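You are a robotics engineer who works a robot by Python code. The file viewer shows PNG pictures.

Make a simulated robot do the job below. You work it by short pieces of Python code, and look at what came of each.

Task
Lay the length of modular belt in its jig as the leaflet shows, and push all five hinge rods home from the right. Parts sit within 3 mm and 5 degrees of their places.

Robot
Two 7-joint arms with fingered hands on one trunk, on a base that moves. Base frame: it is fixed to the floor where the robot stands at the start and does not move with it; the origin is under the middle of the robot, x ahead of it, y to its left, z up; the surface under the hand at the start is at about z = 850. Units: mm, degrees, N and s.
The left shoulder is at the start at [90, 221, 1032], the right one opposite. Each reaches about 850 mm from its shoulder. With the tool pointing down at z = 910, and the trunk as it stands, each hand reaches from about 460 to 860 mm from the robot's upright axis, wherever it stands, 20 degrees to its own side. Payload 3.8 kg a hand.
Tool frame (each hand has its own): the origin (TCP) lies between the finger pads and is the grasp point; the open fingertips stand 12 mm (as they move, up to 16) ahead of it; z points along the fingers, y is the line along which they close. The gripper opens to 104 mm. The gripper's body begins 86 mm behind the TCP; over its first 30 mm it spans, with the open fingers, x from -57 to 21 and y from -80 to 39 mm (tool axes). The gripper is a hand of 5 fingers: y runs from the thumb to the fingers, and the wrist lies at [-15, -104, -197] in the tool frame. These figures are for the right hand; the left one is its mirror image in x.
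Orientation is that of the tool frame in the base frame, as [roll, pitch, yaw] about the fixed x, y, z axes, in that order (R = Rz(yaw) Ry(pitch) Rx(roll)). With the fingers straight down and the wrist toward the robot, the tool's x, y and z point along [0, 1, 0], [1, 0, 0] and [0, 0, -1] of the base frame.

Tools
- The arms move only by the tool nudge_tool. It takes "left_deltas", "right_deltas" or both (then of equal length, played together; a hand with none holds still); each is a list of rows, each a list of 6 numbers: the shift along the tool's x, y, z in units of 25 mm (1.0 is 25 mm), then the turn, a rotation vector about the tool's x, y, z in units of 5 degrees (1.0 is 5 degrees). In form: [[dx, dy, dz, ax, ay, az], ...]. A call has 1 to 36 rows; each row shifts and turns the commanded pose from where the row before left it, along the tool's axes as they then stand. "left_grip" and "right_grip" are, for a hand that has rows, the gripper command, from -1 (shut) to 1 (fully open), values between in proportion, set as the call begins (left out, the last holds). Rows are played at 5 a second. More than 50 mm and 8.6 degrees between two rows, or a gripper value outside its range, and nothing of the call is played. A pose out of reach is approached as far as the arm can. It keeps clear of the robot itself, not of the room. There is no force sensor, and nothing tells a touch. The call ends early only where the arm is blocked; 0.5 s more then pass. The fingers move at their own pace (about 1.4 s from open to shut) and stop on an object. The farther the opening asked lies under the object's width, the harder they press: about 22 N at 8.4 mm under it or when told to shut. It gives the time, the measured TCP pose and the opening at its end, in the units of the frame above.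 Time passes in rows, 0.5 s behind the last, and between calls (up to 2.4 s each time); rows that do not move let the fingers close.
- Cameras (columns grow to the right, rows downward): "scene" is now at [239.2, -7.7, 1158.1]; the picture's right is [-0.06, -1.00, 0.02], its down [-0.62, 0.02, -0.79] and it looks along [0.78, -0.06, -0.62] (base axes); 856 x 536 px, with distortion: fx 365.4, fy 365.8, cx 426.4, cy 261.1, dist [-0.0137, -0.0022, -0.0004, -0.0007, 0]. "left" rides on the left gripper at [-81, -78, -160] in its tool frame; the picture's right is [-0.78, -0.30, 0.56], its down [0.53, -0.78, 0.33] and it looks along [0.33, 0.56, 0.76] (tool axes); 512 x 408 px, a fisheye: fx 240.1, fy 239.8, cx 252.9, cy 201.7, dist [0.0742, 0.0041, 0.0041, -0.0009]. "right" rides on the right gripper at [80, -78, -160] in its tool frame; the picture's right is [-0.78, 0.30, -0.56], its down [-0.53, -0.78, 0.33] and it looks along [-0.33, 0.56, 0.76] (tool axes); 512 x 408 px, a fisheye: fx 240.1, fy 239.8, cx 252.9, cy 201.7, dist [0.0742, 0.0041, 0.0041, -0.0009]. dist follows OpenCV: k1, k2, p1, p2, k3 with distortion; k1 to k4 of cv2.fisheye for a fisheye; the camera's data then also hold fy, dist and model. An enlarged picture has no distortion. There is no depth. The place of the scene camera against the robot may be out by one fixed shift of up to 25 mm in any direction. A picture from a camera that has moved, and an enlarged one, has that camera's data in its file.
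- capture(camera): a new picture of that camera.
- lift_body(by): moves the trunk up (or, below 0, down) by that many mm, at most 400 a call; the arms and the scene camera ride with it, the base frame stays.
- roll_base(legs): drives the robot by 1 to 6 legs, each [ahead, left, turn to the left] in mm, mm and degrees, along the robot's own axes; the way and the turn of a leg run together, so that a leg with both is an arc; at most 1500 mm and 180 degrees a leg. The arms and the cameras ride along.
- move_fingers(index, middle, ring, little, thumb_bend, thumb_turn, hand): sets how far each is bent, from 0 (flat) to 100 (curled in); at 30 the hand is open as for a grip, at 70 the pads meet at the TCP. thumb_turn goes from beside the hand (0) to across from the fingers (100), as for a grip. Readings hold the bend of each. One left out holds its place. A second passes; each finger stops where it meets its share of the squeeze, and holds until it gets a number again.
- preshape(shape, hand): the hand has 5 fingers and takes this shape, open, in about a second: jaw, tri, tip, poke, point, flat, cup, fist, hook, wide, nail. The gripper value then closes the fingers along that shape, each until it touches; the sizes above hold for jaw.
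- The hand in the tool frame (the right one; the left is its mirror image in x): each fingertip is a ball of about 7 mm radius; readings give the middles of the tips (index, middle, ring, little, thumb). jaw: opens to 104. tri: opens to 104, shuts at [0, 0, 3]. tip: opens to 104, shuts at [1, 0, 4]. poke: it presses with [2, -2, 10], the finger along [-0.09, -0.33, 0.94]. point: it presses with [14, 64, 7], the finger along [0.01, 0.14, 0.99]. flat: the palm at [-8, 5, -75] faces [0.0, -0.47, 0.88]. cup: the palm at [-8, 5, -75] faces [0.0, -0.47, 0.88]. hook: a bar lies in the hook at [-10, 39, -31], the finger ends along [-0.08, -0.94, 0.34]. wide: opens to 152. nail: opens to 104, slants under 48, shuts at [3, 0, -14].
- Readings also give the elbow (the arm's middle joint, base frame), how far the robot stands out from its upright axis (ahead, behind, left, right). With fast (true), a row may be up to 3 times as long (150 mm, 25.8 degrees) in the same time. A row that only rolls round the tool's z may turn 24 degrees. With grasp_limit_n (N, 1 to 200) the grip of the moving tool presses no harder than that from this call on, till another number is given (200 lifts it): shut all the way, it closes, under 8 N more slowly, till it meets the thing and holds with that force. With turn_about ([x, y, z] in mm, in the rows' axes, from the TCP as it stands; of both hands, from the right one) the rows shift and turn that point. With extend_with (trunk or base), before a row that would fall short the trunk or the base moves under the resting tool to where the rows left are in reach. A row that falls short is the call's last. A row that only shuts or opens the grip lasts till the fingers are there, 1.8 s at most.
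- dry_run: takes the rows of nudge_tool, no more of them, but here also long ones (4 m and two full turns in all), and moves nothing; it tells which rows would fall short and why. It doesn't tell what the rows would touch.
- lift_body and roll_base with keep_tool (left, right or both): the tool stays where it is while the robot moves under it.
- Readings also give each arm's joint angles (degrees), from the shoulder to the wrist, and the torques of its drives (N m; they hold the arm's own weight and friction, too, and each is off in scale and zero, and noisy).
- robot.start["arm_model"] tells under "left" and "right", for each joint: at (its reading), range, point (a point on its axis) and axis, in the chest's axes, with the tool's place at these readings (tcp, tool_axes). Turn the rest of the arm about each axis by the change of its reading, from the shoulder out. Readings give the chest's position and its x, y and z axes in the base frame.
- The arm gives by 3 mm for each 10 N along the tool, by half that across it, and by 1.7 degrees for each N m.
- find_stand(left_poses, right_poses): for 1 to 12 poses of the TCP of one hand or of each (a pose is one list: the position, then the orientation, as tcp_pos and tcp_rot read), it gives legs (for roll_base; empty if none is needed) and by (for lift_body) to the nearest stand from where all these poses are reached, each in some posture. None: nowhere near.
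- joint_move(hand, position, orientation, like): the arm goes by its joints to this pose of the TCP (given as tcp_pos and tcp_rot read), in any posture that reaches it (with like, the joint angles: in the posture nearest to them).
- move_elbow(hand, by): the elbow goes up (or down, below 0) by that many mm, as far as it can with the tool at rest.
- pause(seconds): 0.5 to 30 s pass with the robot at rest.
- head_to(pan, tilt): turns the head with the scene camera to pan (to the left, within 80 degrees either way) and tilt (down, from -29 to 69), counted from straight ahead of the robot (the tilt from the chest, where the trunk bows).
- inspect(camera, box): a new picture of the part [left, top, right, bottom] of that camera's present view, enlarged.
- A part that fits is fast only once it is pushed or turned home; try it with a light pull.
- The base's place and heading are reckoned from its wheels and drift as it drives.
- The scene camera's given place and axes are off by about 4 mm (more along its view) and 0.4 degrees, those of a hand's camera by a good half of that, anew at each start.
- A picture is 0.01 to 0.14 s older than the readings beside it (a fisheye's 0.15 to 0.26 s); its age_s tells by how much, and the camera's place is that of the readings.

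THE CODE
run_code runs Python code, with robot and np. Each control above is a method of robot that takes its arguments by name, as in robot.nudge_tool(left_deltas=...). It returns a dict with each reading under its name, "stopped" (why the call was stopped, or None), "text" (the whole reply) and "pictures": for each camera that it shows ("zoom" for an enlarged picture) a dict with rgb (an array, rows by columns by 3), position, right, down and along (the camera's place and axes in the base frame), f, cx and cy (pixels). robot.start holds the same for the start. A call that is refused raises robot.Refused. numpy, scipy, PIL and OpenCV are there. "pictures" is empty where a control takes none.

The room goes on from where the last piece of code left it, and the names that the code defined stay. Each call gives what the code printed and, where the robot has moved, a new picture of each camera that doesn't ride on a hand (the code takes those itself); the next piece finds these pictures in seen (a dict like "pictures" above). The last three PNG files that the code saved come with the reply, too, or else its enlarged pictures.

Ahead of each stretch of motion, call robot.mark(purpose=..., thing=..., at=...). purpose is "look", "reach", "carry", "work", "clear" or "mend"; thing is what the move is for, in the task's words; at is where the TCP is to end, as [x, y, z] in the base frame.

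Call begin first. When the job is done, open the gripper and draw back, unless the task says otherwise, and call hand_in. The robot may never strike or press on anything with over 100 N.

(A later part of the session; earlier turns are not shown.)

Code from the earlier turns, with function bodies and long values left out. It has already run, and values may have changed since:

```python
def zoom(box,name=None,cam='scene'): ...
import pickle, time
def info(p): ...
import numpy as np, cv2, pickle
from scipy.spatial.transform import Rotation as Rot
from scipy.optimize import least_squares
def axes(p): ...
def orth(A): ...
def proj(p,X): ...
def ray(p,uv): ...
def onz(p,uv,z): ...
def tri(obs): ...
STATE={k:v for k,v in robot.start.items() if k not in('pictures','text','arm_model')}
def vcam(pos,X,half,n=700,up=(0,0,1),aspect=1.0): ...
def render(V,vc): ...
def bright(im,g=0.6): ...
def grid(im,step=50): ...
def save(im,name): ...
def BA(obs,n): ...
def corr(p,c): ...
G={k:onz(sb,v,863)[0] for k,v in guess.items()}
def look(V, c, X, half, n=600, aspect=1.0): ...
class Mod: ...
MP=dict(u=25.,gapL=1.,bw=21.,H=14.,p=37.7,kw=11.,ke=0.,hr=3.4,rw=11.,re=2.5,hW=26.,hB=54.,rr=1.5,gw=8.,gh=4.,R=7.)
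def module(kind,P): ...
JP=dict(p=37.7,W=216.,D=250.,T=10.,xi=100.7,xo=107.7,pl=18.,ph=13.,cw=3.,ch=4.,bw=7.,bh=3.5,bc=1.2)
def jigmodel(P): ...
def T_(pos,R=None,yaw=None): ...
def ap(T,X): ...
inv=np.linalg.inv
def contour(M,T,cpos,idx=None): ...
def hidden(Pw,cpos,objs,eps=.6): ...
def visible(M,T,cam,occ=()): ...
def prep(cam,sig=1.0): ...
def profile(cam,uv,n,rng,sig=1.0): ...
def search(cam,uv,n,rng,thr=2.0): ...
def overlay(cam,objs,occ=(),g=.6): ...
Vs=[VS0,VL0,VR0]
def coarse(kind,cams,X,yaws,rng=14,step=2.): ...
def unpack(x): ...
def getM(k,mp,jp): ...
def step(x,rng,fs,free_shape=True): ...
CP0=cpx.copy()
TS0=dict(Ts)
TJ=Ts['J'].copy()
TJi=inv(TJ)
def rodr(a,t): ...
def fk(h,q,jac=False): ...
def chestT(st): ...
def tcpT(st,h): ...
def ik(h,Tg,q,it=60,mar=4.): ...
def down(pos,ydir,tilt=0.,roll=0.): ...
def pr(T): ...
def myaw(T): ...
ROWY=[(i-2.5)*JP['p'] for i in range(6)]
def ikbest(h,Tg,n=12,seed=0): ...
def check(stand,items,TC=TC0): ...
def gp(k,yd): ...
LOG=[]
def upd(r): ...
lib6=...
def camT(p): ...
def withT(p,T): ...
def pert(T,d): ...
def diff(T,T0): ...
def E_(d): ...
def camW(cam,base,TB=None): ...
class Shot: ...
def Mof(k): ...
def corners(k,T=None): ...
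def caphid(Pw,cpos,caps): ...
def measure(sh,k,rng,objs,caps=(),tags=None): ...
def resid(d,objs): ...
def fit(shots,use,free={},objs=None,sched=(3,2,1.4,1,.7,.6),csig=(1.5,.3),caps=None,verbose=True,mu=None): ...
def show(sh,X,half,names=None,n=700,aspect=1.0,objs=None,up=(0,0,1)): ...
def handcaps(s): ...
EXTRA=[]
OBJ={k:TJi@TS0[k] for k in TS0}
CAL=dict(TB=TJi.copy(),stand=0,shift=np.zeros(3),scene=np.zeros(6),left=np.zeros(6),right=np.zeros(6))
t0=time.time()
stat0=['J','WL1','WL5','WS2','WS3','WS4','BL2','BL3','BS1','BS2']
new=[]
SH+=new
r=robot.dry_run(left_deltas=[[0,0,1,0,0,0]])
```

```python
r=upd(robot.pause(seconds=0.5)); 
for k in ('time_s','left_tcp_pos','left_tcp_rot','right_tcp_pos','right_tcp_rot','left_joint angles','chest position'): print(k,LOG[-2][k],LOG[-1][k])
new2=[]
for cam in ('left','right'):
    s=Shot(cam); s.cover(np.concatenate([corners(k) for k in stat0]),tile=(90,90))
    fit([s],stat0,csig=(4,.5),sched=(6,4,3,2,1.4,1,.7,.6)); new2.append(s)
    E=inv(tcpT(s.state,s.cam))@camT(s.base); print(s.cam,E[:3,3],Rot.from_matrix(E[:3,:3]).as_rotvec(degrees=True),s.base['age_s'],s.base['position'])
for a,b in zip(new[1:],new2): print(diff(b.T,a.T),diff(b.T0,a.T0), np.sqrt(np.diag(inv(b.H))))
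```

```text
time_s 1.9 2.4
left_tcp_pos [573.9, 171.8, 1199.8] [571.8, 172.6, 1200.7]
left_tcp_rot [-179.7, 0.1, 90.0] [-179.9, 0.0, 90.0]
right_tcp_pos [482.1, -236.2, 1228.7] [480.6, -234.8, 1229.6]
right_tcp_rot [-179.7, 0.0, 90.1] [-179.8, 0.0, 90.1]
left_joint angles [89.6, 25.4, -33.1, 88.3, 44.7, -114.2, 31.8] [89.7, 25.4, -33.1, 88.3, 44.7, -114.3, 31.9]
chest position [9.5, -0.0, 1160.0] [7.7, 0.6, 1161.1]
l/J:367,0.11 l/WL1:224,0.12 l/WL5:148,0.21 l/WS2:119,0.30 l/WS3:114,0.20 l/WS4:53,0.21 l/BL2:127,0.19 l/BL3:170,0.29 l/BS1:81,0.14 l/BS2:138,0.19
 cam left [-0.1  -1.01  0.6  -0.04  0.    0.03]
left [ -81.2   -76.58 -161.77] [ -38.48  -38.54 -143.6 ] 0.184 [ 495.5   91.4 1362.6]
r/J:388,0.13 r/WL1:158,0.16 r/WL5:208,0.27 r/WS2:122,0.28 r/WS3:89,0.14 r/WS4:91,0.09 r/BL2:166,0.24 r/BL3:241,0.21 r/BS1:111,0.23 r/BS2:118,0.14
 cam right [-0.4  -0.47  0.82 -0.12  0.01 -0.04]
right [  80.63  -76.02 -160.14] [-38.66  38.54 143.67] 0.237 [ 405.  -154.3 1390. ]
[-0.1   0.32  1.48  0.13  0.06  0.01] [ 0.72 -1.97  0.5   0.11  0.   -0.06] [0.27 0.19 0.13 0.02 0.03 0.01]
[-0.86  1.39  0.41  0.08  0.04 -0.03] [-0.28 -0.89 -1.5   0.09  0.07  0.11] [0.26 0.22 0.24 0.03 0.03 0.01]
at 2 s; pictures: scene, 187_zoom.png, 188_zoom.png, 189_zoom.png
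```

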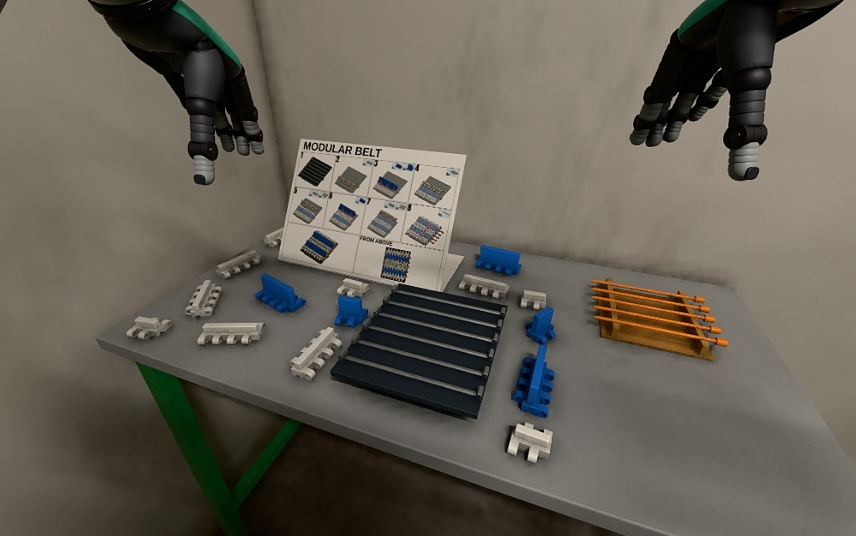

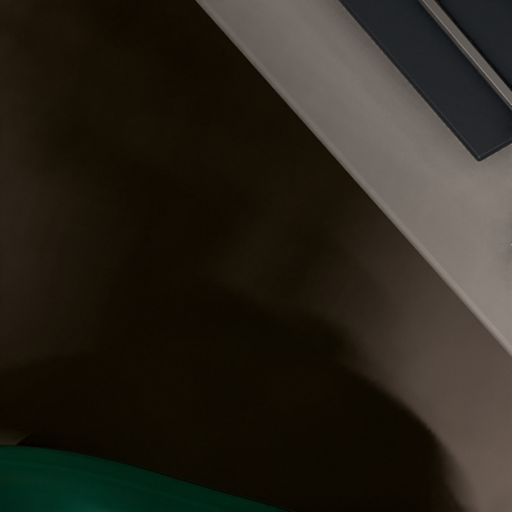

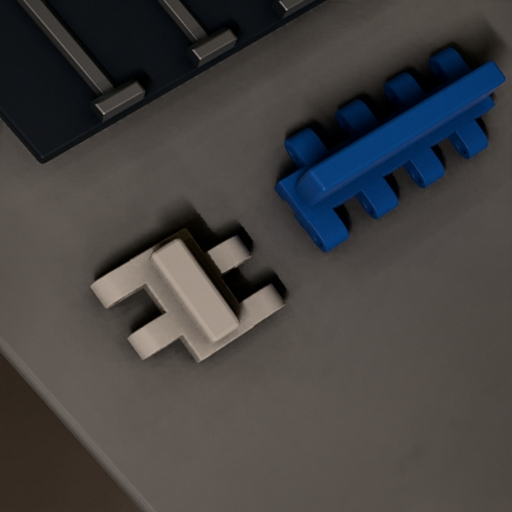

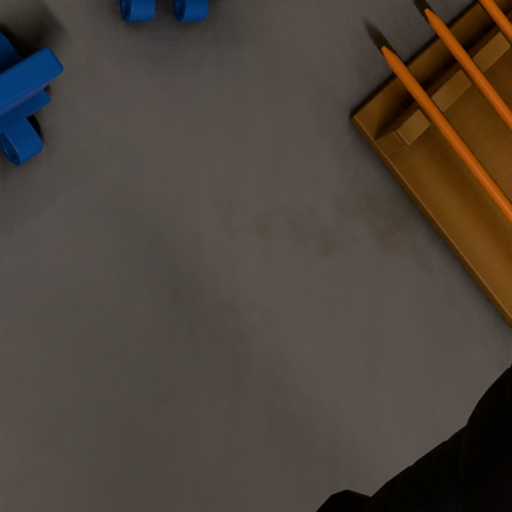

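```python
SH=SH[:4]+new2
print(SH[3].base['position'])
lib7=r'''
from scipy.spatial.transform import Slerp
def rows_of(T0,Ts):
    out=[]; T=T0
    for Tn in Ts:
        D=inv(T)@Tn; out.append([*(D[:3,3]/25).tolist(),*(Rot.from_matrix(D[:3,:3]).as_rotvec(degrees=True)/5).tolist()]); T=Tn
    return out
def interp(Ta,Tb,u):
    d=diff(Tb,Ta); return pert(Ta,d*u)
'''
exec(lib7)
TC1=chestT(STATE)
def dry(stand,items):
    TW=T_([stand[0],stand[1],-TJ[2,3]],yaw=stand[2])
    for nm,h,Tg in items:
        Tb=inv(TW)@Tg; T0=tcpT(STATE,h); up=Tb.copy(); up[2,3]+=90
        r=robot.dry_run(**{h+'_deltas':rows_of(T0,[interp(T0,up,.5),up,Tb])})
        print(nm,h,r['text'].split('\n')[0][:300])
items=[('WL1','left',gp('WL1',178.5)),('WL1b','left',gp('WL1',-1.5)),('WL2','left',gp('WL2',112)),('BS1','left',gp('BS1',99)),('BL3','right',gp('BL3',176)),('BL3b','right',gp('BL3',-4)),('BS2','right',gp('BS2',146.5)),('WL5','right',gp('WL5',85)),
 ('r1L','left',down([-50,ROWY[0],27],90)),('r1R','left',down([50,ROWY[0],27],90)),('r1R','right',down([50,ROWY[0],27],90)),('r2C','right',down([0,ROWY[1],40],90)),('r2L','left',down([-75,ROWY[1],40],90)),
 ('WL3','left',gp('WL3',34)),('WL3b','left',gp('WL3',214)),('WL4','left',gp('WL4',167)),('WS1','left',gp('WS1',97)),('WS4','right',gp('WS4',86)),('BL1','left',gp('BL1',75)),('BL2','right',gp('BL2',82)),('WS3','right',gp('WS3',93)),('WS2','left',gp('WS2',86))]
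for ys in (-470,-520):
    print(ys); dry((-50,ys,90),items)
```

```text
[ 176.7   -7.7 1302.4]
-470
WL1 left every row is in reach
WL1b left every row is in reach
WL2 left left hand would fall short: row 2 (row 2: joint 4 at its end (1 is at the shoulder); short by 7.0 mm and 0.0 degrees; another posture of the arm reaches the last pose; with extend_with the robot looks for a place from which the rows are in reach)
BS1 left every row is in reach
BL3 right every row is in reach
BL3b right every row is in reach
BS2 right every row is in reach
WL5 right right hand would fall short: row 2, 3 (row 2: joint 1, 2 at its end (1 is at the shoulder); short by 81.0 mm and 2.0 degrees; another posture of the arm reaches the last pose; with extend_with the robot looks for a place from which the rows are in reach)
r1L left every row is in reach
r1R left every row is in reach
r1R right every row is in reach
r2C right every row is in reach
r2L left every row is in reach
WL3 left every row is in reach
WL3b left every row is in reach
WL4 left every row is in reach
WS1 left every row is in reach
WS4 right right hand would fall short: row 2, 3 (row 2: joint 4 at its end (1 is at the shoulder); short by 71.0 mm and 1.0 degrees; the last pose is in reach with the trunk moved by 50.0 mm; with extend_with the robot looks for a place from which the rows are in reach)
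BL1 left every row is in reach
BL2 right right hand would fall short: row 2, 3 (row 2: joint 1, 2 at its end (1 is at the shoulder); short by 180.0 mm and 3.0 degrees; the last pose is in reach with the trunk moved by -150.0 mm; with extend_with the robot looks for a place from which the rows are in reach)
WS3 right right hand would fall short: row 3 (row 3: joint 1, 2 at its end (1 is at the shoulder); short by 31.0 mm and 0.0 degrees; another posture of the arm reaches the last pose; with extend_with the robot looks for a place from which the rows are in reach)
WS2 left every row is in reach
-520
WL1 left every row is in reach
WL1b left every row is in reach
WL2 left every row is in reach
BS1 left every row is in reach
BL3 right every row is in reach
BL3b right right hand would fall short: row 3 (row 3: joint 1, 2 at its end (1 is at the shoulder); short by 12.0 mm and 0.0 degrees; another posture of the arm reaches the last pose; with extend_with the robot looks for a place from which the rows are in reach)
BS2 right every row is in reach
WL5 right right hand would fall short: row 2, 3 (row 2: joint 1, 2 at its end (1 is at the shoulder); short by 131.0 mm and 1.0 degrees; another posture of the arm reaches the last pose; with extend_with the robot looks for a place from which the rows are in reach)
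r1L left every row is in reach
r1R left every row is in reach
r1R right every row is in reach
r2C right every row is in reach
r2L left every row is in reach
WL3 left every row is in reach
WL3b left every row is in reach
WL4 left every row is in reach
WS1 left every row is in reach
WS4 right every row is in reach
BL1 left every row is in reach
BL2 right right hand would fall short: row 2, 3 (row 2: joint 1, 2 at its end (1 is at the shoulder); short by 229.0 mm and 4.0 degrees; no clear posture reaches the last pose from here; it does with the base 100.0 mm ahead and 0.0 to the left and the trunk moved by -150.0; with extend_with the robot looks fo
WS3 right right hand would fall short: row 2, 3 (row 2: joint 1, 2 at its end (1 is at the shoulder); short by 43.0 mm and 0.0 degrees; another posture of the arm reaches the last pose; with extend_with the robot looks for a place from which the rows are in reach)
WS2 left every row is in reach
at 2 s; pictures: scene
```

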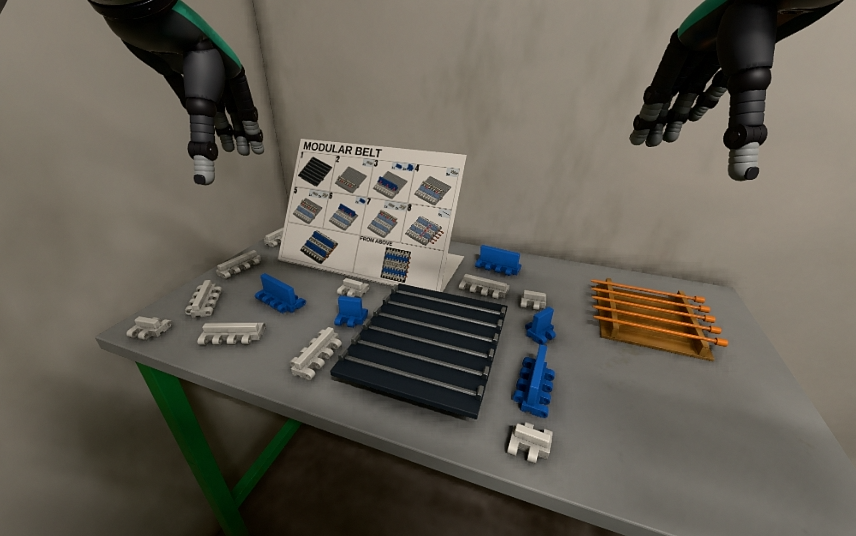

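```python
def leg_to(stand):
    x_,y_,hd=STATE['robot x, y, heading']
    Tr=CAL['TB']@T_([x_,y_,0],yaw=hd); D=inv(Tr)@T_([stand[0],stand[1],Tr[2,3]],yaw=stand[2]); th=np.arctan2(D[1,0],D[0,0])
    V=np.eye(2) if abs(th)<1e-6 else np.array([[np.sin(th),-(1-np.cos(th))],[1-np.cos(th),np.sin(th)]])/th
    a=np.linalg.solve(V,D[:2,3]); return [round(float(a[0]),1),round(float(a[1]),1),round(float(np.degrees(th)),2)]
leg=leg_to((-50,-520,90)); print(leg)
robot.mark(purpose='reach',thing='first long white module',at=[656,150,960])
r=upd(robot.roll_base(legs=[leg])); print(r['text'])
r=upd(robot.head_to(pan=0,tilt=38)); print(r['text'])
```

```text
[149.6, 243.2, -22.71]
time_s: 5.0
left_tcp_pos: [788.7, 141.3, 1201.1]
left_tcp_rot: [-179.9, 0.1, 66.9]
left_finger_gap: 103.6
left_shape: jaw
left_bend: [30.0, 30.0, 30.0, 30.0, 30.0, 97.0]
left_fingertips: [[-6.0, 57.8, 2.9], [10.7, 59.2, 3.3], [28.0, 60.8, -0.3], [42.8, 57.5, -19.4], [0.5, -59.7, 1.8]]
left_joint angles: [89.7, 25.4, -33.1, 88.3, 44.7, -114.3, 31.9]
left_joint torques: [16.72, 0.46, 4.88, 2.31, -0.51, 0.67, -0.19]
left_elbow: [619.6, 387.5, 1143.9]
right_tcp_pos: [545.5, -198.3, 1231.8]
right_tcp_rot: [-179.8, 0.0, 67.0]
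right_finger_gap: 103.6
right_shape: jaw
right_bend: [30.0, 30.0, 30.0, 30.0, 30.0, 97.0]
right_fingertips: [[6.1, 58.3, 3.2], [-11.0, 59.1, 3.9], [-27.9, 59.3, 0.7], [-43.0, 57.3, -18.7], [-0.6, -58.7, 1.8]]
right_joint angles: [-2.0, 132.7, 38.0, 104.0, 114.8, -68.6, 38.8]
right_joint torques: [12.73, 5.19, 4.88, -6.42, -0.21, 0.87, -0.02]
right_elbow: [124.2, -224.2, 1359.6]
trunk travel left (down, up): [-233.0, 224.0]
robot x, y, heading: [193.8, 207.5, -23.0]
stands out: [648.0, 383.0, 409.0, 504.0]
chest position: [201.7, 203.7, 1161.2]
chest axes: [[0.9121, -0.3882, -0.1317], [0.3916, 0.9201, 0.0002], [0.1211, -0.0518, 0.9913]]
head pan, tilt: [-3.8, 21.8]
time_s: 6.2
left_tcp_pos: [788.7, 141.2, 1201.1]
left_tcp_rot: [-179.9, 0.1, 66.9]
left_finger_gap: 103.6
left_shape: jaw
left_bend: [30.0, 30.0, 30.0, 30.0, 30.0, 97.0]
left_fingertips: [[-6.0, 57.8, 2.9], [10.7, 59.2, 3.3], [28.0, 60.8, -0.3], [42.8, 57.5, -19.4], [0.5, -59.7, 1.8]]
left_joint angles: [89.8, 25.4, -33.1, 88.3, 44.7, -114.3, 31.9]
left_joint torques: [17.02, 0.36, 4.72, 2.4, -0.53, 0.68, -0.2]
left_elbow: [619.6, 387.5, 1143.9]
right_tcp_pos: [545.6, -198.3, 1231.8]
right_tcp_rot: [-179.8, 0.0, 67.0]
right_finger_gap: 103.6
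right_shape: jaw
right_bend: [30.0, 30.0, 30.0, 30.0, 30.0, 97.0]
right_fingertips: [[6.1, 58.3, 3.2], [-11.0, 59.1, 3.9], [-27.9, 59.3, 0.7], [-43.0, 57.3, -18.7], [-0.6, -58.7, 1.8]]
right_joint angles: [-2.0, 132.7, 38.0, 104.0, 114.8, -68.6, 38.8]
right_joint torques: [12.96, 4.96, 4.74, -6.4, -0.23, 0.82, -0.01]
right_elbow: [124.2, -224.2, 1359.6]
trunk travel left (down, up): [-233.0, 224.0]
robot x, y, heading: [193.7, 207.4, -23.0]
stands out: [648.0, 383.0, 409.0, 504.0]
chest position: [201.8, 203.7, 1161.2]
chest axes: [[0.9121, -0.3881, -0.1319], [0.3916, 0.9202, 0.0001], [0.1213, -0.0517, 0.9913]]
head pan, tilt: [0.0, 37.9]
at 6 s; pictures: scene
```

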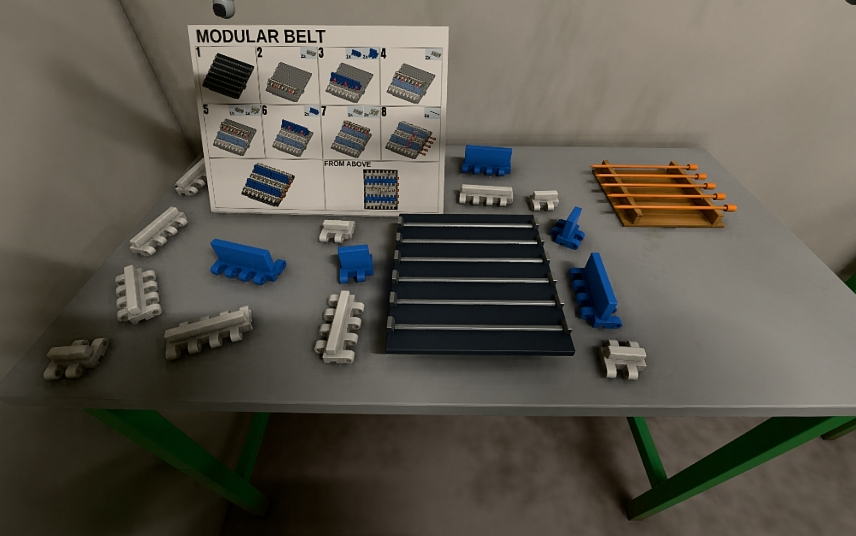

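```python
CAL['stand']=1
alln=[k for k in OBJ]
new=[]
for cam in ('scene','left','right'):
    s=Shot(cam); s.cover(np.concatenate([corners(k) for k in (alln if cam!='right' else stat0)]),tile=(150,94) if cam=='scene' else (90,90)); print(len(s.z))
    s.Tn=s.T.copy()
    fit([s],stat0,csig=(10,1),sched=(14,12,9,6,4,3,2,1.4,1,.7,.6)); new.append(s)
save(show(new[0],[-120,60,-20],230,n=760,aspect=2.4),'a.png')
save(show(new[1],[-220,60,-20],330,n=1000,aspect=1.5,up=(0,1,0)),'b.png')
save(show(new[2],[120,60,-20],300,n=1000,aspect=1.4,up=(0,1,0)),'c.png')
```

```text
15
s/J:365,0.10 s/WL1:253,0.09 s/WL5:118,0.15 s/WS2:104,0.17 s/WS3:90,0.12 s/WS4:122,0.10 s/BL2:125,0.15 s/BL3:181,0.11 s/BS1:83,0.12 s/BS2:141,0.14
 cam scene [-0.92 -0.05 -0.69  0.02  0.01  0.32]
16
l/J:202,0.27 l/WL1:165,0.14 l/WL5:228,0.18 l/WS2:96,0.11 l/WS3:134,0.25 l/BL2:140,0.19 l/BL3:28,0.16 l/BS1:91,0.19 l/BS2:122,0.22
 cam left [-3.51 -1.44  0.63 -0.01 -0.13  0.28]
9
r/J:363,0.19 r/WL1:111,0.12 r/WL5:166,0.21 r/WS2:131,0.27 r/WS3:92,0.16 r/WS4:89,0.16 r/BL2:135,0.21 r/BL3:195,0.15 r/BS1:119,0.22 r/BS2:138,0.20
 cam right [-3.92  0.43 -0.98 -0.08  0.12  0.35]
at 6 s; pictures: a.png, b.png, c.png
```

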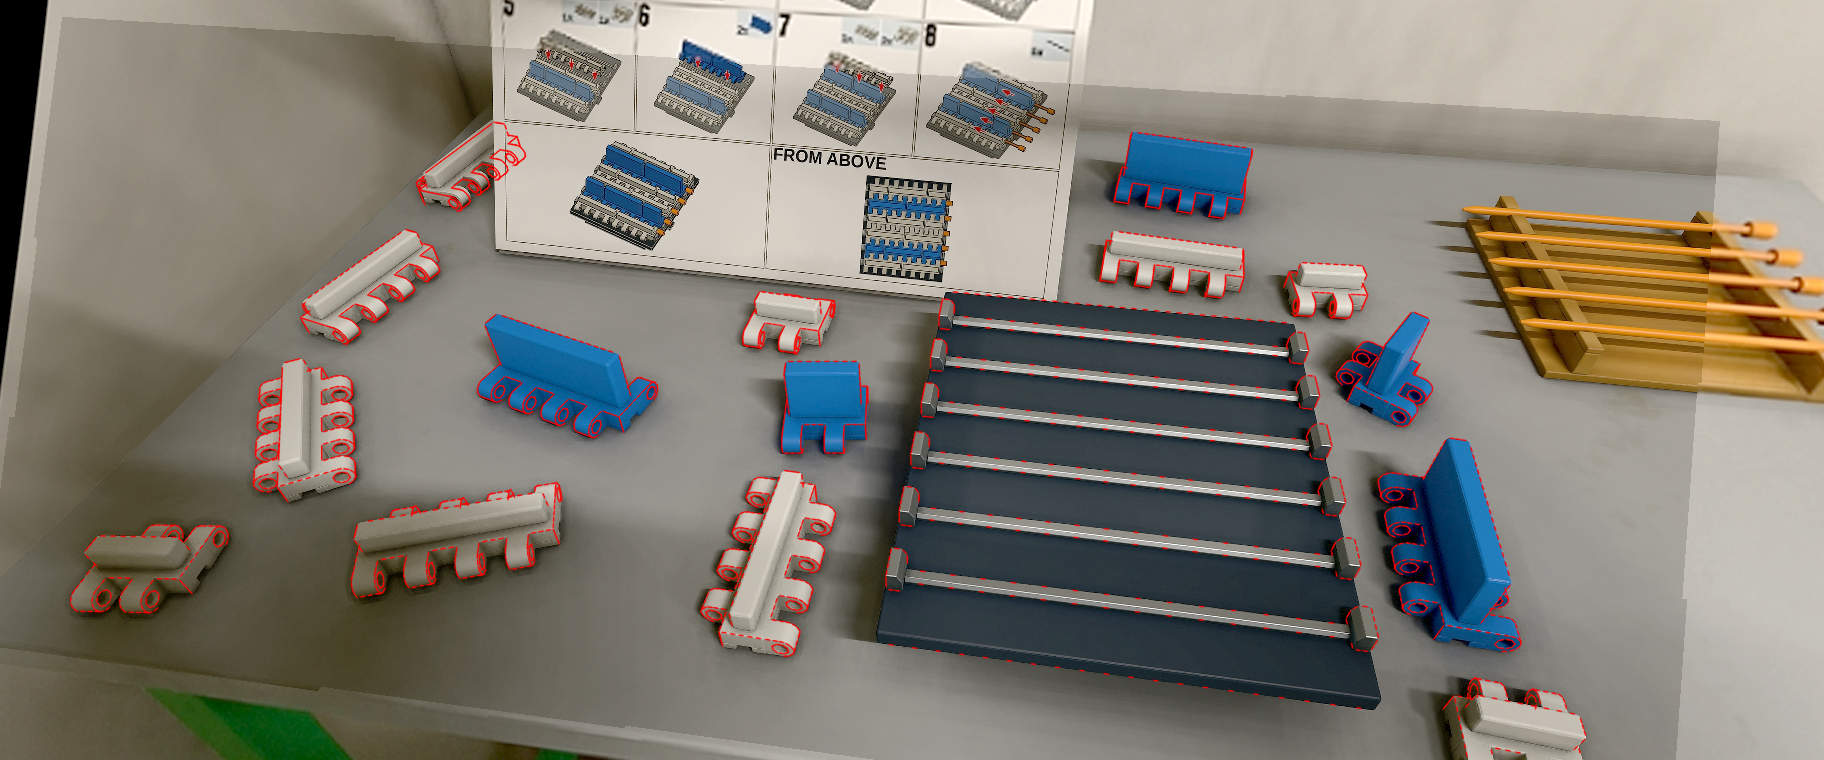

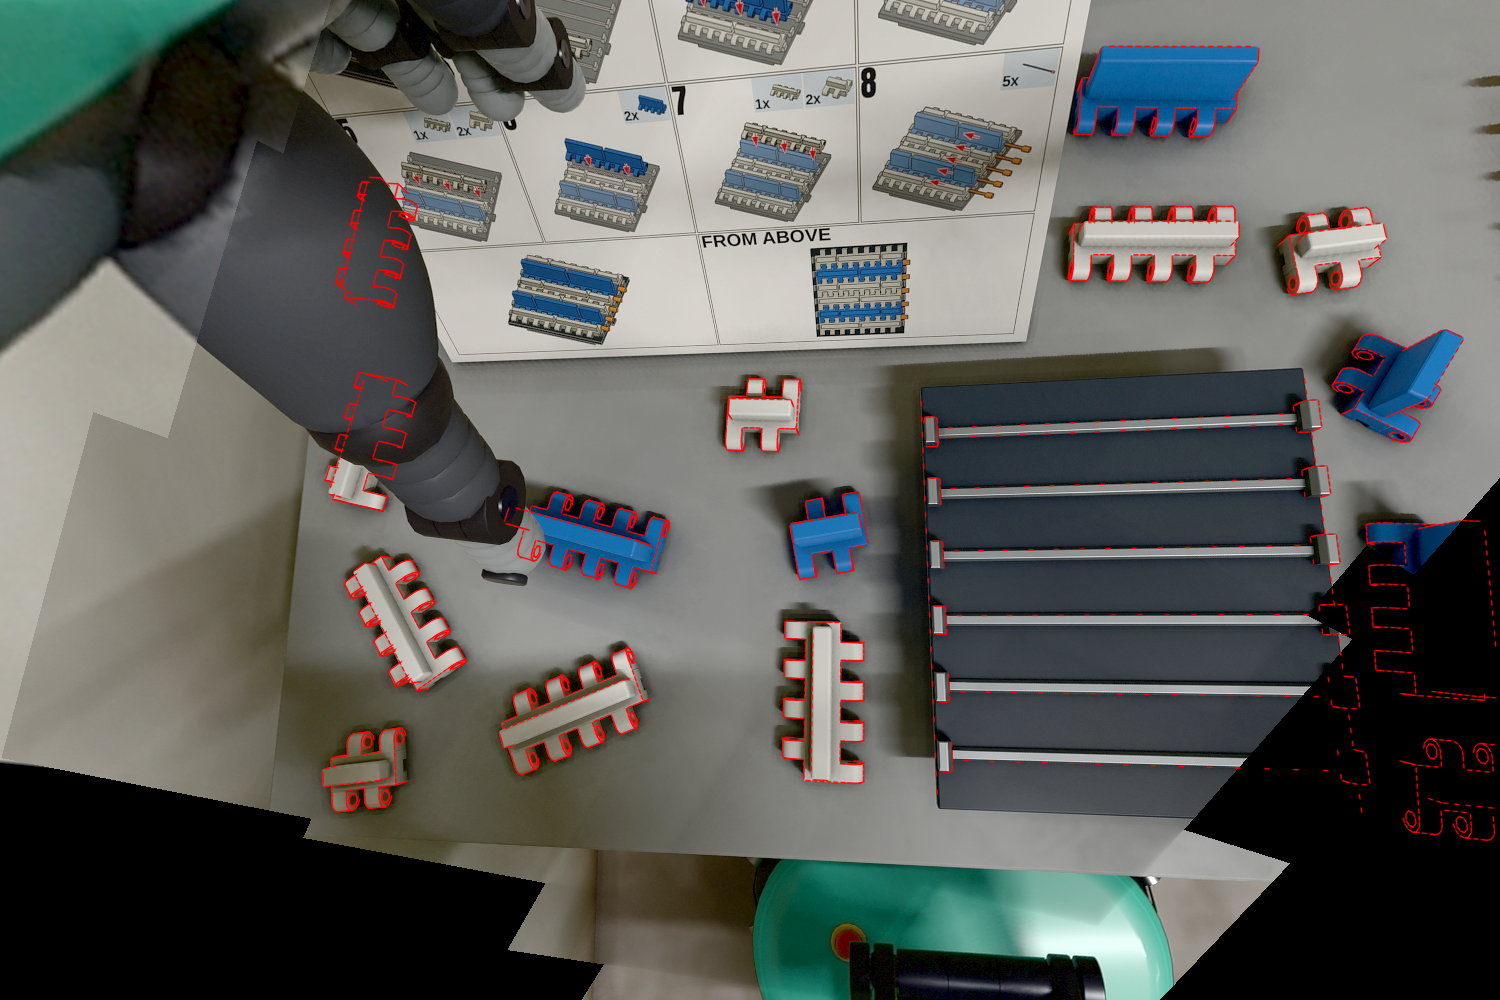

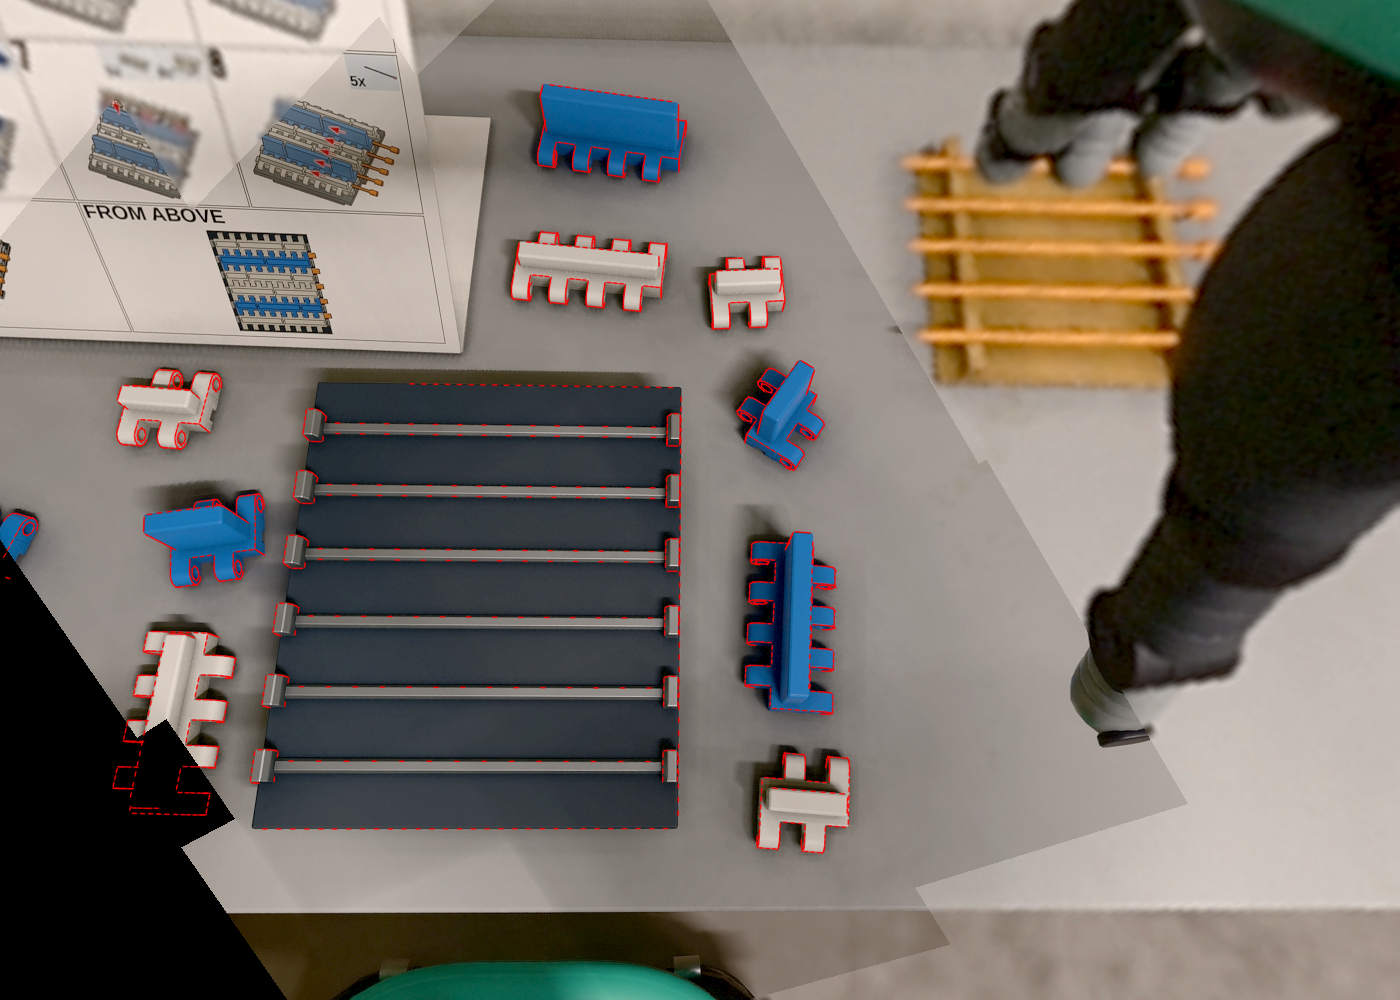

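```python
for s in new: s.T0=s.T.copy()
SH+=new
lib8=r'''
def handcaps(s):
    """rough spheres along the fingers of both hands, jig frame, to mask what they hide"""
    out=[]
    for h in ('left','right'):
        T=(s.T@inv(HE(h))) if s.cam==h else CAL['TBs'].get(s.stand,CAL['TB'])@tcpT(s.state,h)
        sx=1 if h=='right' else -1; tips=np.array(s.state[h+'_fingertips'])
        roots=np.array([[10,36,-70],[-10,40,-70],[-28,38,-72],[-45,30,-78],[0,-45,-75]],float)*[sx,1,1]
        for i in range(5):
            for u in np.linspace(0,1,12):
                p=tips[i]*(1-u)+roots[i]*u+np.array([0,1 if i<4 else -1,0])*np.sin(u*np.pi)*(8 if i<4 else 5)*max(0,1-abs(tips[i,1])/70)
                out.append((ap(T,p),9.5+u*(5 if i<4 else 12)))
        for p,r in (([-15,0,-95],42),([-15,-35,-115],42),([-15,-70,-155],45)): out.append((ap(T,np.array(p)*[sx,1,1]),r))
    return out
def nomHE(h):
    ds=[inv(tcpT(s.state,h))@camT(s.base) for s in SH if s.cam==h]
    return pert(ds[0],np.mean([diff(d,ds[0]) for d in ds],0))
def HE(h): return CAL['nom'][h]@E_(CAL[h])
def calib(verbose=True):
    CAL['nom']={h:nomHE(h) for h in('left','right')}
    stands=sorted(set(s.stand for s in SH)); TB0={k:CAL['TBs'].get(k,CAL['TB']) for k in stands}
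    z0=TB0[stands[0]][2,3]
    def un(x):
        c=dict(scene=x[0:6],left=x[6:12],right=x[12:18],shift=x[18:21]); TBs={}
        for i,k in enumerate(stands):
            d=x[23+3*i:26+3*i]; T=pert(TB0[k],np.r_[d[0],d[1],0,0,0,d[2]]); T[2,3]=z0+x[22]; TBs[k]=T
        return c,x[21],TBs
    def f(x,show_=False):
        c,sc,TBs=un(x); R=[]
        for s in SH:
            T=camT(s.base); sp,sr=.65,.07
            if s.cam=='scene': T[:3,3]+=c['shift']; sp,sr=.8,.08
            else:
                T2=tcpT(s.state,s.cam)@CAL['nom'][s.cam]; T=pert(T,diff(T2,T)*.5); sp,sr=.55,.06
            Tm=s.T.copy(); Tm[:3,3]*=1+sc/100
            e=diff(Tm,TBs[s.stand]@T@E_(c[s.cam]))
            Cv=inv(s.H+1e-6*np.eye(6))*2+np.diag([sp**2]*3+[sr**2]*3); R.append(np.linalg.solve(np.linalg.cholesky(Cv),e))
            if show_: print(s.cam,s.stand,e)
        for h,pc,pt,sg in TIPS: R.append((ap(CAL['nom'][h]@E_(c[h]),pc)-pt)/sg)
        R.append(x[:22]/np.r_[3,3,6,.3,.3,.3,1.8,1.8,3.5,.2,.2,.2,1.8,1.8,3.5,.2,.2,.2,14,14,14,1.])
        return np.concatenate(R)
    x0=np.r_[CAL['scene'],CAL['left'],CAL['right'],CAL['shift'],0,0,np.zeros(3*len(stands))]
    s_=least_squares(f,x0,loss='soft_l1',f_scale=2); c,sc,TBs=un(s_.x); CAL.update(c); CAL['TBs']=TBs; CAL['TB']=TBs[CAL['stand']]; CAL['scale']=sc
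    if verbose:
        sd=np.sqrt(np.diag(inv(s_.J.T@s_.J))) if hasattr(s_,'J') else np.sqrt(np.diag(inv(s_.jac.T@s_.jac)))
        if verbose>1: f(s_.x,True)
        print('scale %%: %.2f +- %.2f'%(sc,sd[21]),'z',CAL['TB'][2,3],sd[22]); print('left',c['left'],sd[6:12]); print('right',c['right'],sd[12:18]); print('scene',c['scene'],c['shift'])
'''
exec(lib8); TIPS=[]; CAL['TBs']={}
calib(2)
fr={k:[2,2,.15,.02,.02,1] for k in G}
t0=time.time()
EXTRA=[]
lf=Mod(); lf.box([-213,0,0],[213,3,300]); lf.C=np.array([[213,0,300.]]); TLf=T_([-245,172,-42],R=Rot.from_euler('zx',[0,-30],degrees=True).as_matrix()); TLf[:3,:3]=Rot.from_euler('z',-1.5,degrees=True).as_matrix()@TLf[:3,:3]
EXTRA=[(lf,TLf)]
old={k:OBJ[k].copy() for k in OBJ}
sd=fit(SH,list(OBJ),free=fr,sched=(2,1.2,.7,.6),verbose=False); print(time.time()-t0)
for k in G: print(k,diff(OBJ[k],old[k]),sd[k])
calib(2)
```

```text
scene 0 [-0.05  0.07  0.17 -0.   -0.01  0.02]
left 0 [-0.11  0.18 -0.51 -0.01  0.04 -0.02]
right 0 [ 0.13  0.11  0.35  0.03 -0.02  0.03]
scene 0 [-0.03 -0.27 -0.16  0.01 -0.    0.01]
left 0 [-0.06 -0.42  0.12  0.   -0.01  0.01]
right 0 [-0.12  0.34  1.01 -0.03 -0.03 -0.05]
scene 1 [ 0.06  0.22 -0.05  0.01  0.01  0.  ]
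left 1 [ 0.21 -0.04  0.14 -0.01 -0.04  0.  ]
right 1 [-0.26 -0.1  -0.99 -0.    0.02 -0.  ]
scale %: 0.28 +- 0.36 z -900.4855597713795 2.8038389695640746
left [2.1  2.02 1.59 0.   0.14 0.  ] [1.69 1.54 2.3  0.08 0.06 0.1 ]
right [ 1.82 -1.8  -3.2  -0.24  0.24  0.02] [1.6  1.5  2.3  0.08 0.06 0.1 ]
scene [-1.17 -0.94  0.72  0.21 -0.35 -0.46] [12.03  3.97 -7.05]
23.779621839523315
WL1 [-0.01  0.04 -0.05  0.    0.   -0.  ] [0.04 0.04 0.06 0.02 0.02 0.04]
WL2 [-0.01  0.   -0.03  0.    0.   -0.  ] [0.08 0.07 0.07 0.02 0.02 0.05]
WL3 [-0.03 -0.08  0.04 -0.    0.   -0.04] [0.13 0.1  0.08 0.02 0.02 0.05]
WL4 [-0.33  0.2  -0.02 -0.   -0.   -0.13] [0.19 0.17 0.11 0.02 0.02 0.12]
WL5 [ 0.    0.06  0.04 -0.    0.   -0.02] [0.05 0.08 0.07 0.02 0.02 0.06]
WL6 [-2.78  4.05  0.03  0.    0.    1.55] [0.27 0.25 0.13 0.02 0.02 0.19]
WS1 [-0.3   0.06 -0.06  0.   -0.    0.11] [0.15 0.09 0.09 0.02 0.02 0.12]
WS2 [ 0.04  0.04  0.04  0.    0.   -0.01] [0.07 0.08 0.08 0.02 0.02 0.1 ]
WS3 [ 0.04  0.06  0.07 -0.    0.   -0.14] [0.06 0.1  0.08 0.02 0.02 0.1 ]
WS4 [ 0.09  0.02  0.03  0.    0.   -0.03] [0.04 0.06 0.08 0.02 0.02 0.07]
BL1 [-0.15  0.18 -0.2   0.   -0.   -0.05] [0.08 0.07 0.07 0.02 0.02 0.05]
BL2 [ 0.01  0.32 -0.    0.    0.   -0.04] [0.06 0.11 0.08 0.02 0.02 0.08]
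BL3 [ 0.07 -0.02  0.03  0.01  0.   -0.01] [0.03 0.05 0.06 0.02 0.02 0.03]
BS1 [-0.05  0.15 -0.07  0.    0.    0.  ] [0.05 0.06 0.07 0.02 0.02 0.09]
BS2 [ 0.02  0.03  0.07  0.    0.   -0.05] [0.04 0.07 0.07 0.02 0.02 0.07]
scene 0 [-0.06  0.04  0.17 -0.   -0.01  0.02]
left 0 [-0.14  0.25 -0.52 -0.02  0.03 -0.02]
right 0 [ 0.01  0.04  0.31  0.03 -0.03  0.02]
scene 0 [-0.09 -0.31 -0.24  0.02 -0.    0.01]
left 0 [ 0.04 -0.33  0.28 -0.02  0.    0.02]
right 0 [ 0.08  0.33  0.98 -0.04 -0.01 -0.04]
scene 1 [0.13 0.28 0.03 0.01 0.   0.  ]
left 1 [ 0.19 -0.25  0.01  0.03 -0.06  0.  ]
right 1 [-0.24 -0.07 -0.98  0.01  0.01 -0.01]
scale %: 0.27 +- 0.36 z -900.6075384270648 2.8021512888896987
left [ 2.09  2.17  1.56  0.03  0.15 -0.02] [1.67 1.56 2.31 0.08 0.06 0.1 ]
right [ 1.95 -1.61 -3.28 -0.22  0.24  0.03] [1.63 1.48 2.31 0.08 0.06 0.1 ]
scene [-1.39 -1.1   0.62  0.22 -0.35 -0.46] [11.93  3.62 -7.15]
at 6 s; pictures: none, as the robot has not moved
```

```python
sc=38/JP['p']
for k in MP: MP[k]*=sc
for k in JP: JP[k]*=sc
for k in OBJ: OBJ[k][:3,3]*=sc
for s in SH: s.T[:3,3]*=sc; s.T0[:3,3]*=sc
lib8=lib8.replace('14,14,14,1.])','14,14,14,.1])'); exec(lib8)
ROWY=[(i-2.5)*JP['p'] for i in range(6)]; ZW=np.mean([OBJ[k][2,3] for k in G]); print(ZW,MP,JP)
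calib()
def tipview(s,h,X,half,n=600):
    T=(s.T@inv(HE(h))) if s.cam==h else CAL['TBs'][s.stand]@tcpT(s.state,h)
    v=s.view(ap(T,X),half,n); im=bright(v['rgb']).copy()
    for p in ap(T,s.state[h+'_fingertips']):
        uv=proj(v,p)[0]; r=7*v['f']/np.linalg.norm(p-v['position']); cv2.circle(im,tuple(np.round(uv*16).astype(int)),int(r*16),(255,0,0),1,cv2.LINE_AA,4); cv2.circle(im,tuple(np.round(uv).astype(int)),2,(255,0,0),-1)
    return im
save(np.vstack([np.hstack([tipview(SH[0],'left',[0,-60,-8],28),tipview(SH[0],'left',[10,60,-8],38),tipview(SH[0],'right',[-10,60,-8],38)]),
 np.hstack([tipview(SH[1],'left',[0,-60,-8],28),tipview(SH[1],'left',[10,60,-8],38),tipview(SH[2],'right',[-10,60,-8],38)])]),'a.png')
```

```text
-45.48624790258431 {'u': np.float64(24.9801557617046), 'gapL': np.float64(1.0940141832876238), 'bw': np.float64(22.78156312836955), 'H': np.float64(13.528390773838508), 'p': np.float64(38.0), 'kw': np.float64(11.303252599881583), 'ke': np.float64(0.0), 'hr': np.float64(3.85659878343481), 'rw': np.float64(11.626735470287748), 're': np.float64(2.9732317558937815), 'hW': np.float64(26.515651983224714), 'hB': np.float64(49.41864243909416), 'rr': np.float64(1.5051265541739767), 'gw': np.float64(8.02734162226121), 'gh': np.float64(4.013670811130605), 'R': np.float64(7.023923919478558)} {'p': np.float64(38.0), 'W': np.float64(216.83067326945107), 'D': np.float64(250.55285937242903), 'T': np.float64(10.881403552347695), 'xi': np.float64(100.29817587540558), 'xo': np.float64(107.86266746902085), 'pl': np.float64(16.105062911350245), 'ph': np.float64(10.71993035711582), 'cw': np.float64(2.3226207424062055), 'ch': np.float64(3.878159684936807), 'bw': np.float64(5.6989738023371475), 'bh': np.float64(3.0377793558787523), 'bc': np.float64(1.2041012433391813)}
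scale %: -0.00 +- 0.10 z -900.2667941241424 2.19721443812588
left [ 2.01  2.17  1.68  0.03  0.15 -0.02] [1.61 1.56 2.22 0.08 0.06 0.1 ]
right [ 1.98 -1.58 -3.21 -0.22  0.24  0.03] [1.63 1.47 2.27 0.08 0.06 0.1 ]
scene [-1.37 -1.09  0.57  0.22 -0.35 -0.46] [11.88  3.68 -7.29]
at 6 s; pictures: a.png
```

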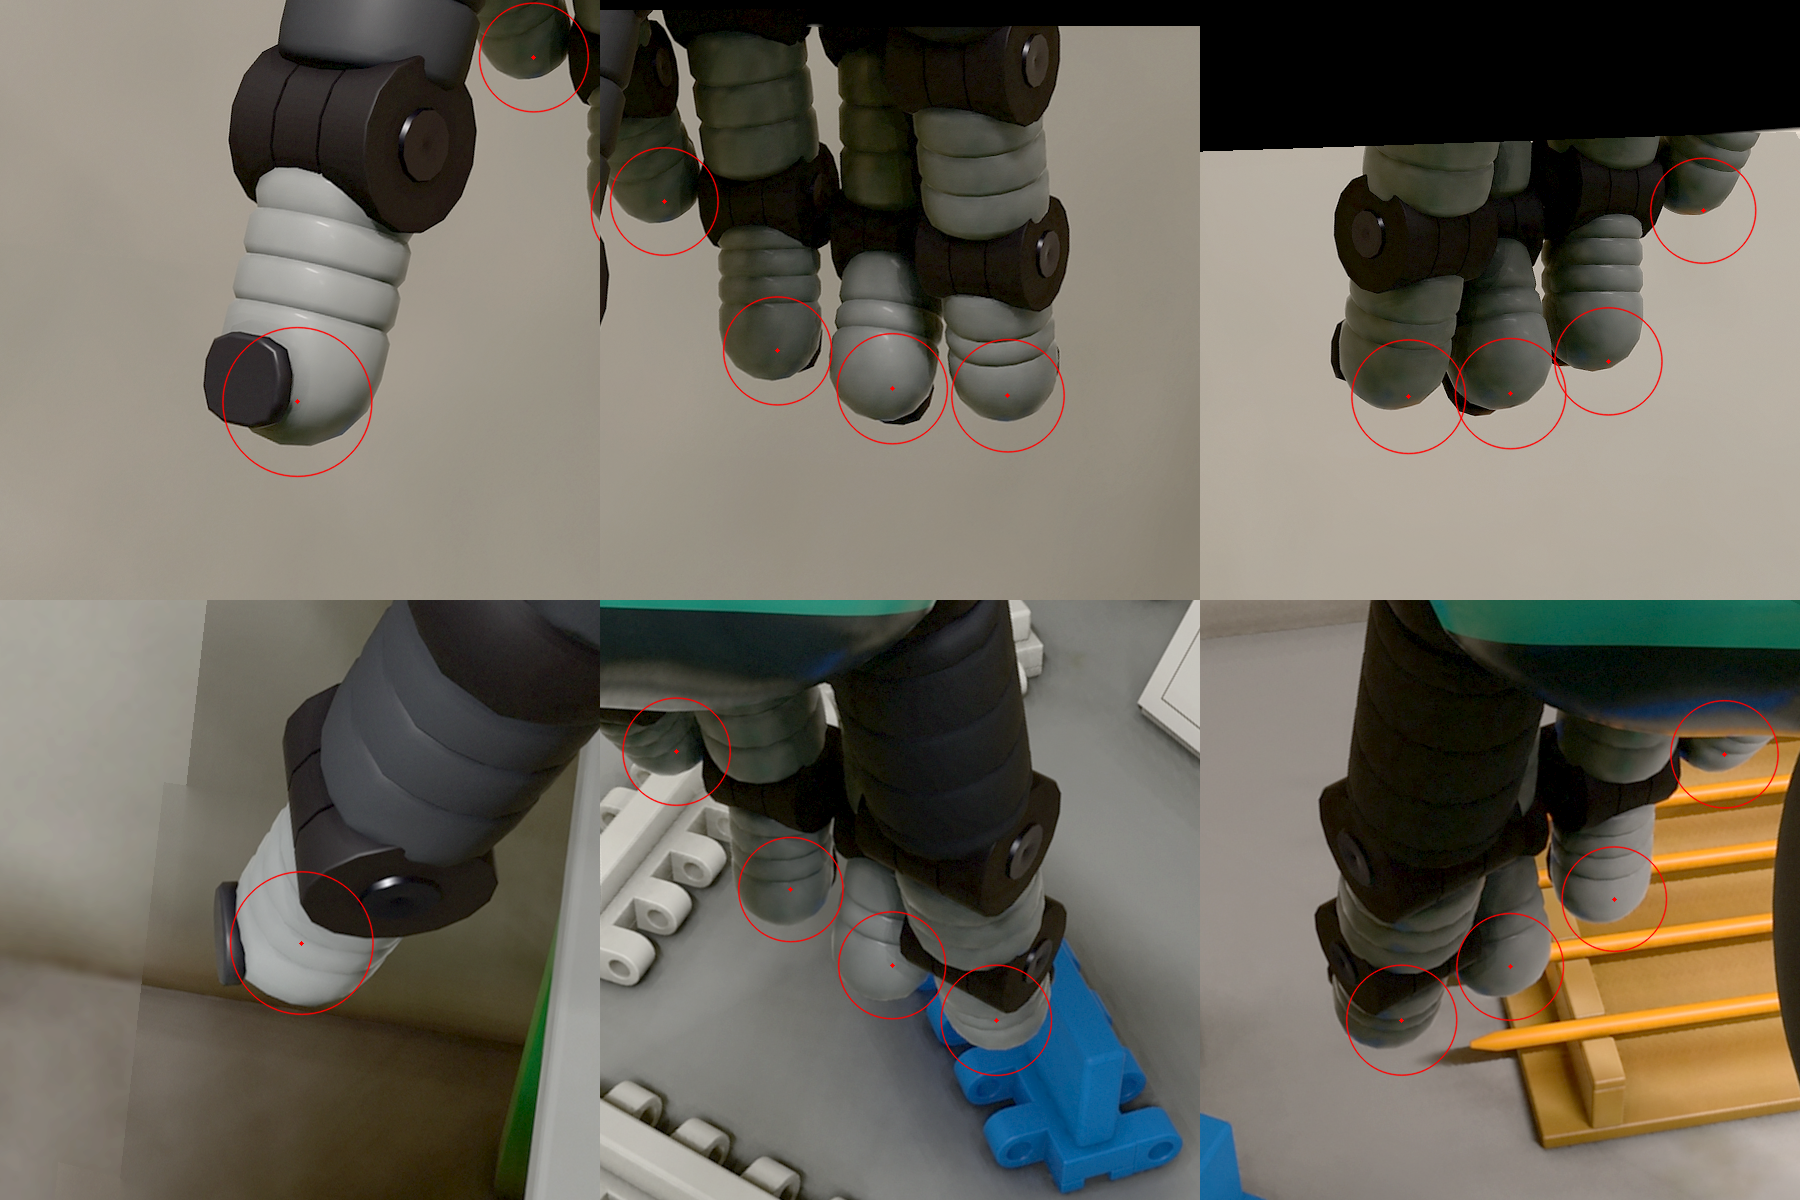

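```python
def tipobs(s,h,X,half,obs_,n=600):
    T=(s.T@inv(HE(h))) if s.cam==h else CAL['TBs'][s.stand]@tcpT(s.state,h)
    v=vcam(s.T[:3,3],ap(T,X),half,n)
    return [(s,h,i,s.T[:3,:3].T@ray(v,uv)[0]) for i,uv in obs_.items()]
TIPS=tipobs(SH[0],'left',[0,-60,-8],28,{4:(305,364)})+tipobs(SH[0],'left',[10,60,-8],38,{0:(403,367),1:(284,368),2:(169,330)})+tipobs(SH[0],'right',[-10,60,-8],38,{0:(193,357),1:(299,358),2:(392,322)})\
 +tipobs(SH[1],'left',[0,-60,-8],28,{4:(307,328)})+tipobs(SH[1],'left',[10,60,-8],38,{0:(396,398),1:(284,350),2:(182,276)})+tipobs(SH[2],'right',[-10,60,-8],38,{0:(190,396),1:(307,345),2:(400,275)})
lib8=lib8.replace("        for h,pc,pt,sg in TIPS: R.append((ap(CAL['nom'][h]@E_(c[h]),pc)-pt)/sg)\n",
"""        for s,h,i,dr in TIPS:
            pt=np.array(s.state[h+'_fingertips'][i])
            if s.cam==h: pc=ap(inv(CAL['nom'][h]@E_(c[h])),pt); sg=.8
            else: pc=ap(inv(s.T)@TBs[s.stand]@tcpT(s.state,h),pt); sg=1.2
            R.append(np.cross(pc,dr)/sg)
            if show_: print('tip',s.cam,h,i,pc-dr*(pc@dr))
"""); exec(lib8); calib(2); print('table z in base', ap(inv(CAL['TB']),[0,0,ZW]))
save(np.vstack([np.hstack([tipview(SH[0],'left',[0,-60,-8],28),tipview(SH[0],'left',[10,60,-8],38),tipview(SH[0],'right',[-10,60,-8],38)]),
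 np.hstack([tipview(SH[1],'left',[0,-60,-8],28),tipview(SH[1],'left',[10,60,-8],38),tipview(SH[2],'right',[-10,60,-8],38)])]),'a.png')
```

```text
scene 0 [ 0.08  0.08  0.06 -0.01 -0.01  0.01]
left 0 [-0.07  0.16 -0.8  -0.02  0.03 -0.03]
right 0 [ 0.04  0.01  0.22  0.03 -0.03  0.02]
scene 0 [-0.09 -0.37 -0.07  0.03 -0.02  0.  ]
left 0 [ 0.11 -0.43  0.13 -0.02 -0.    0.01]
right 0 [ 0.11  0.3   1.02 -0.04 -0.01 -0.04]
scene 1 [-0.03  0.29 -0.03  0.01  0.02  0.  ]
left 1 [ 0.25 -0.31 -0.13  0.03 -0.06  0.  ]
right 1 [-0.19 -0.04 -0.94  0.01  0.01 -0.  ]
tip scene left 4 [-0.82  0.46 -0.45]
tip scene left 0 [-0.03  0.07  0.02]
tip scene left 1 [ 0.28 -0.85 -0.3 ]
tip scene left 2 [ 0.32 -0.79 -0.23]
tip scene right 0 [0.49 1.4  0.46]
tip scene right 1 [0.1  0.91 0.47]
tip scene right 2 [0.55 1.66 0.52]
tip left left 4 [-0.21  0.48 -0.22]
tip left left 0 [0.11 0.48 0.03]
tip left left 1 [-0.19 -0.7  -0.03]
tip left left 2 [-0.4  -0.8  -0.06]
tip right right 0 [-0.14  0.26  0.02]
tip right right 1 [-0.38 -0.74  0.02]
tip right right 2 [ 0.12  0.75 -0.03]
scale %: 0.05 +- 0.08 z -896.8582457101397 0.43291479287928697
left [4.   3.27 3.69 0.11 0.19 0.1 ] [0.41 0.39 0.61 0.06 0.05 0.08]
right [ 0.05  0.42 -1.35 -0.3   0.29  0.14] [0.47 0.42 0.71 0.06 0.05 0.08]
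scene [-1.6  -0.87 -0.1   0.21 -0.24 -0.37] [ 11.74   3.81 -10.76]
table z in base [650.12 -42.43 851.37]
at 6 s; pictures: a.png
```

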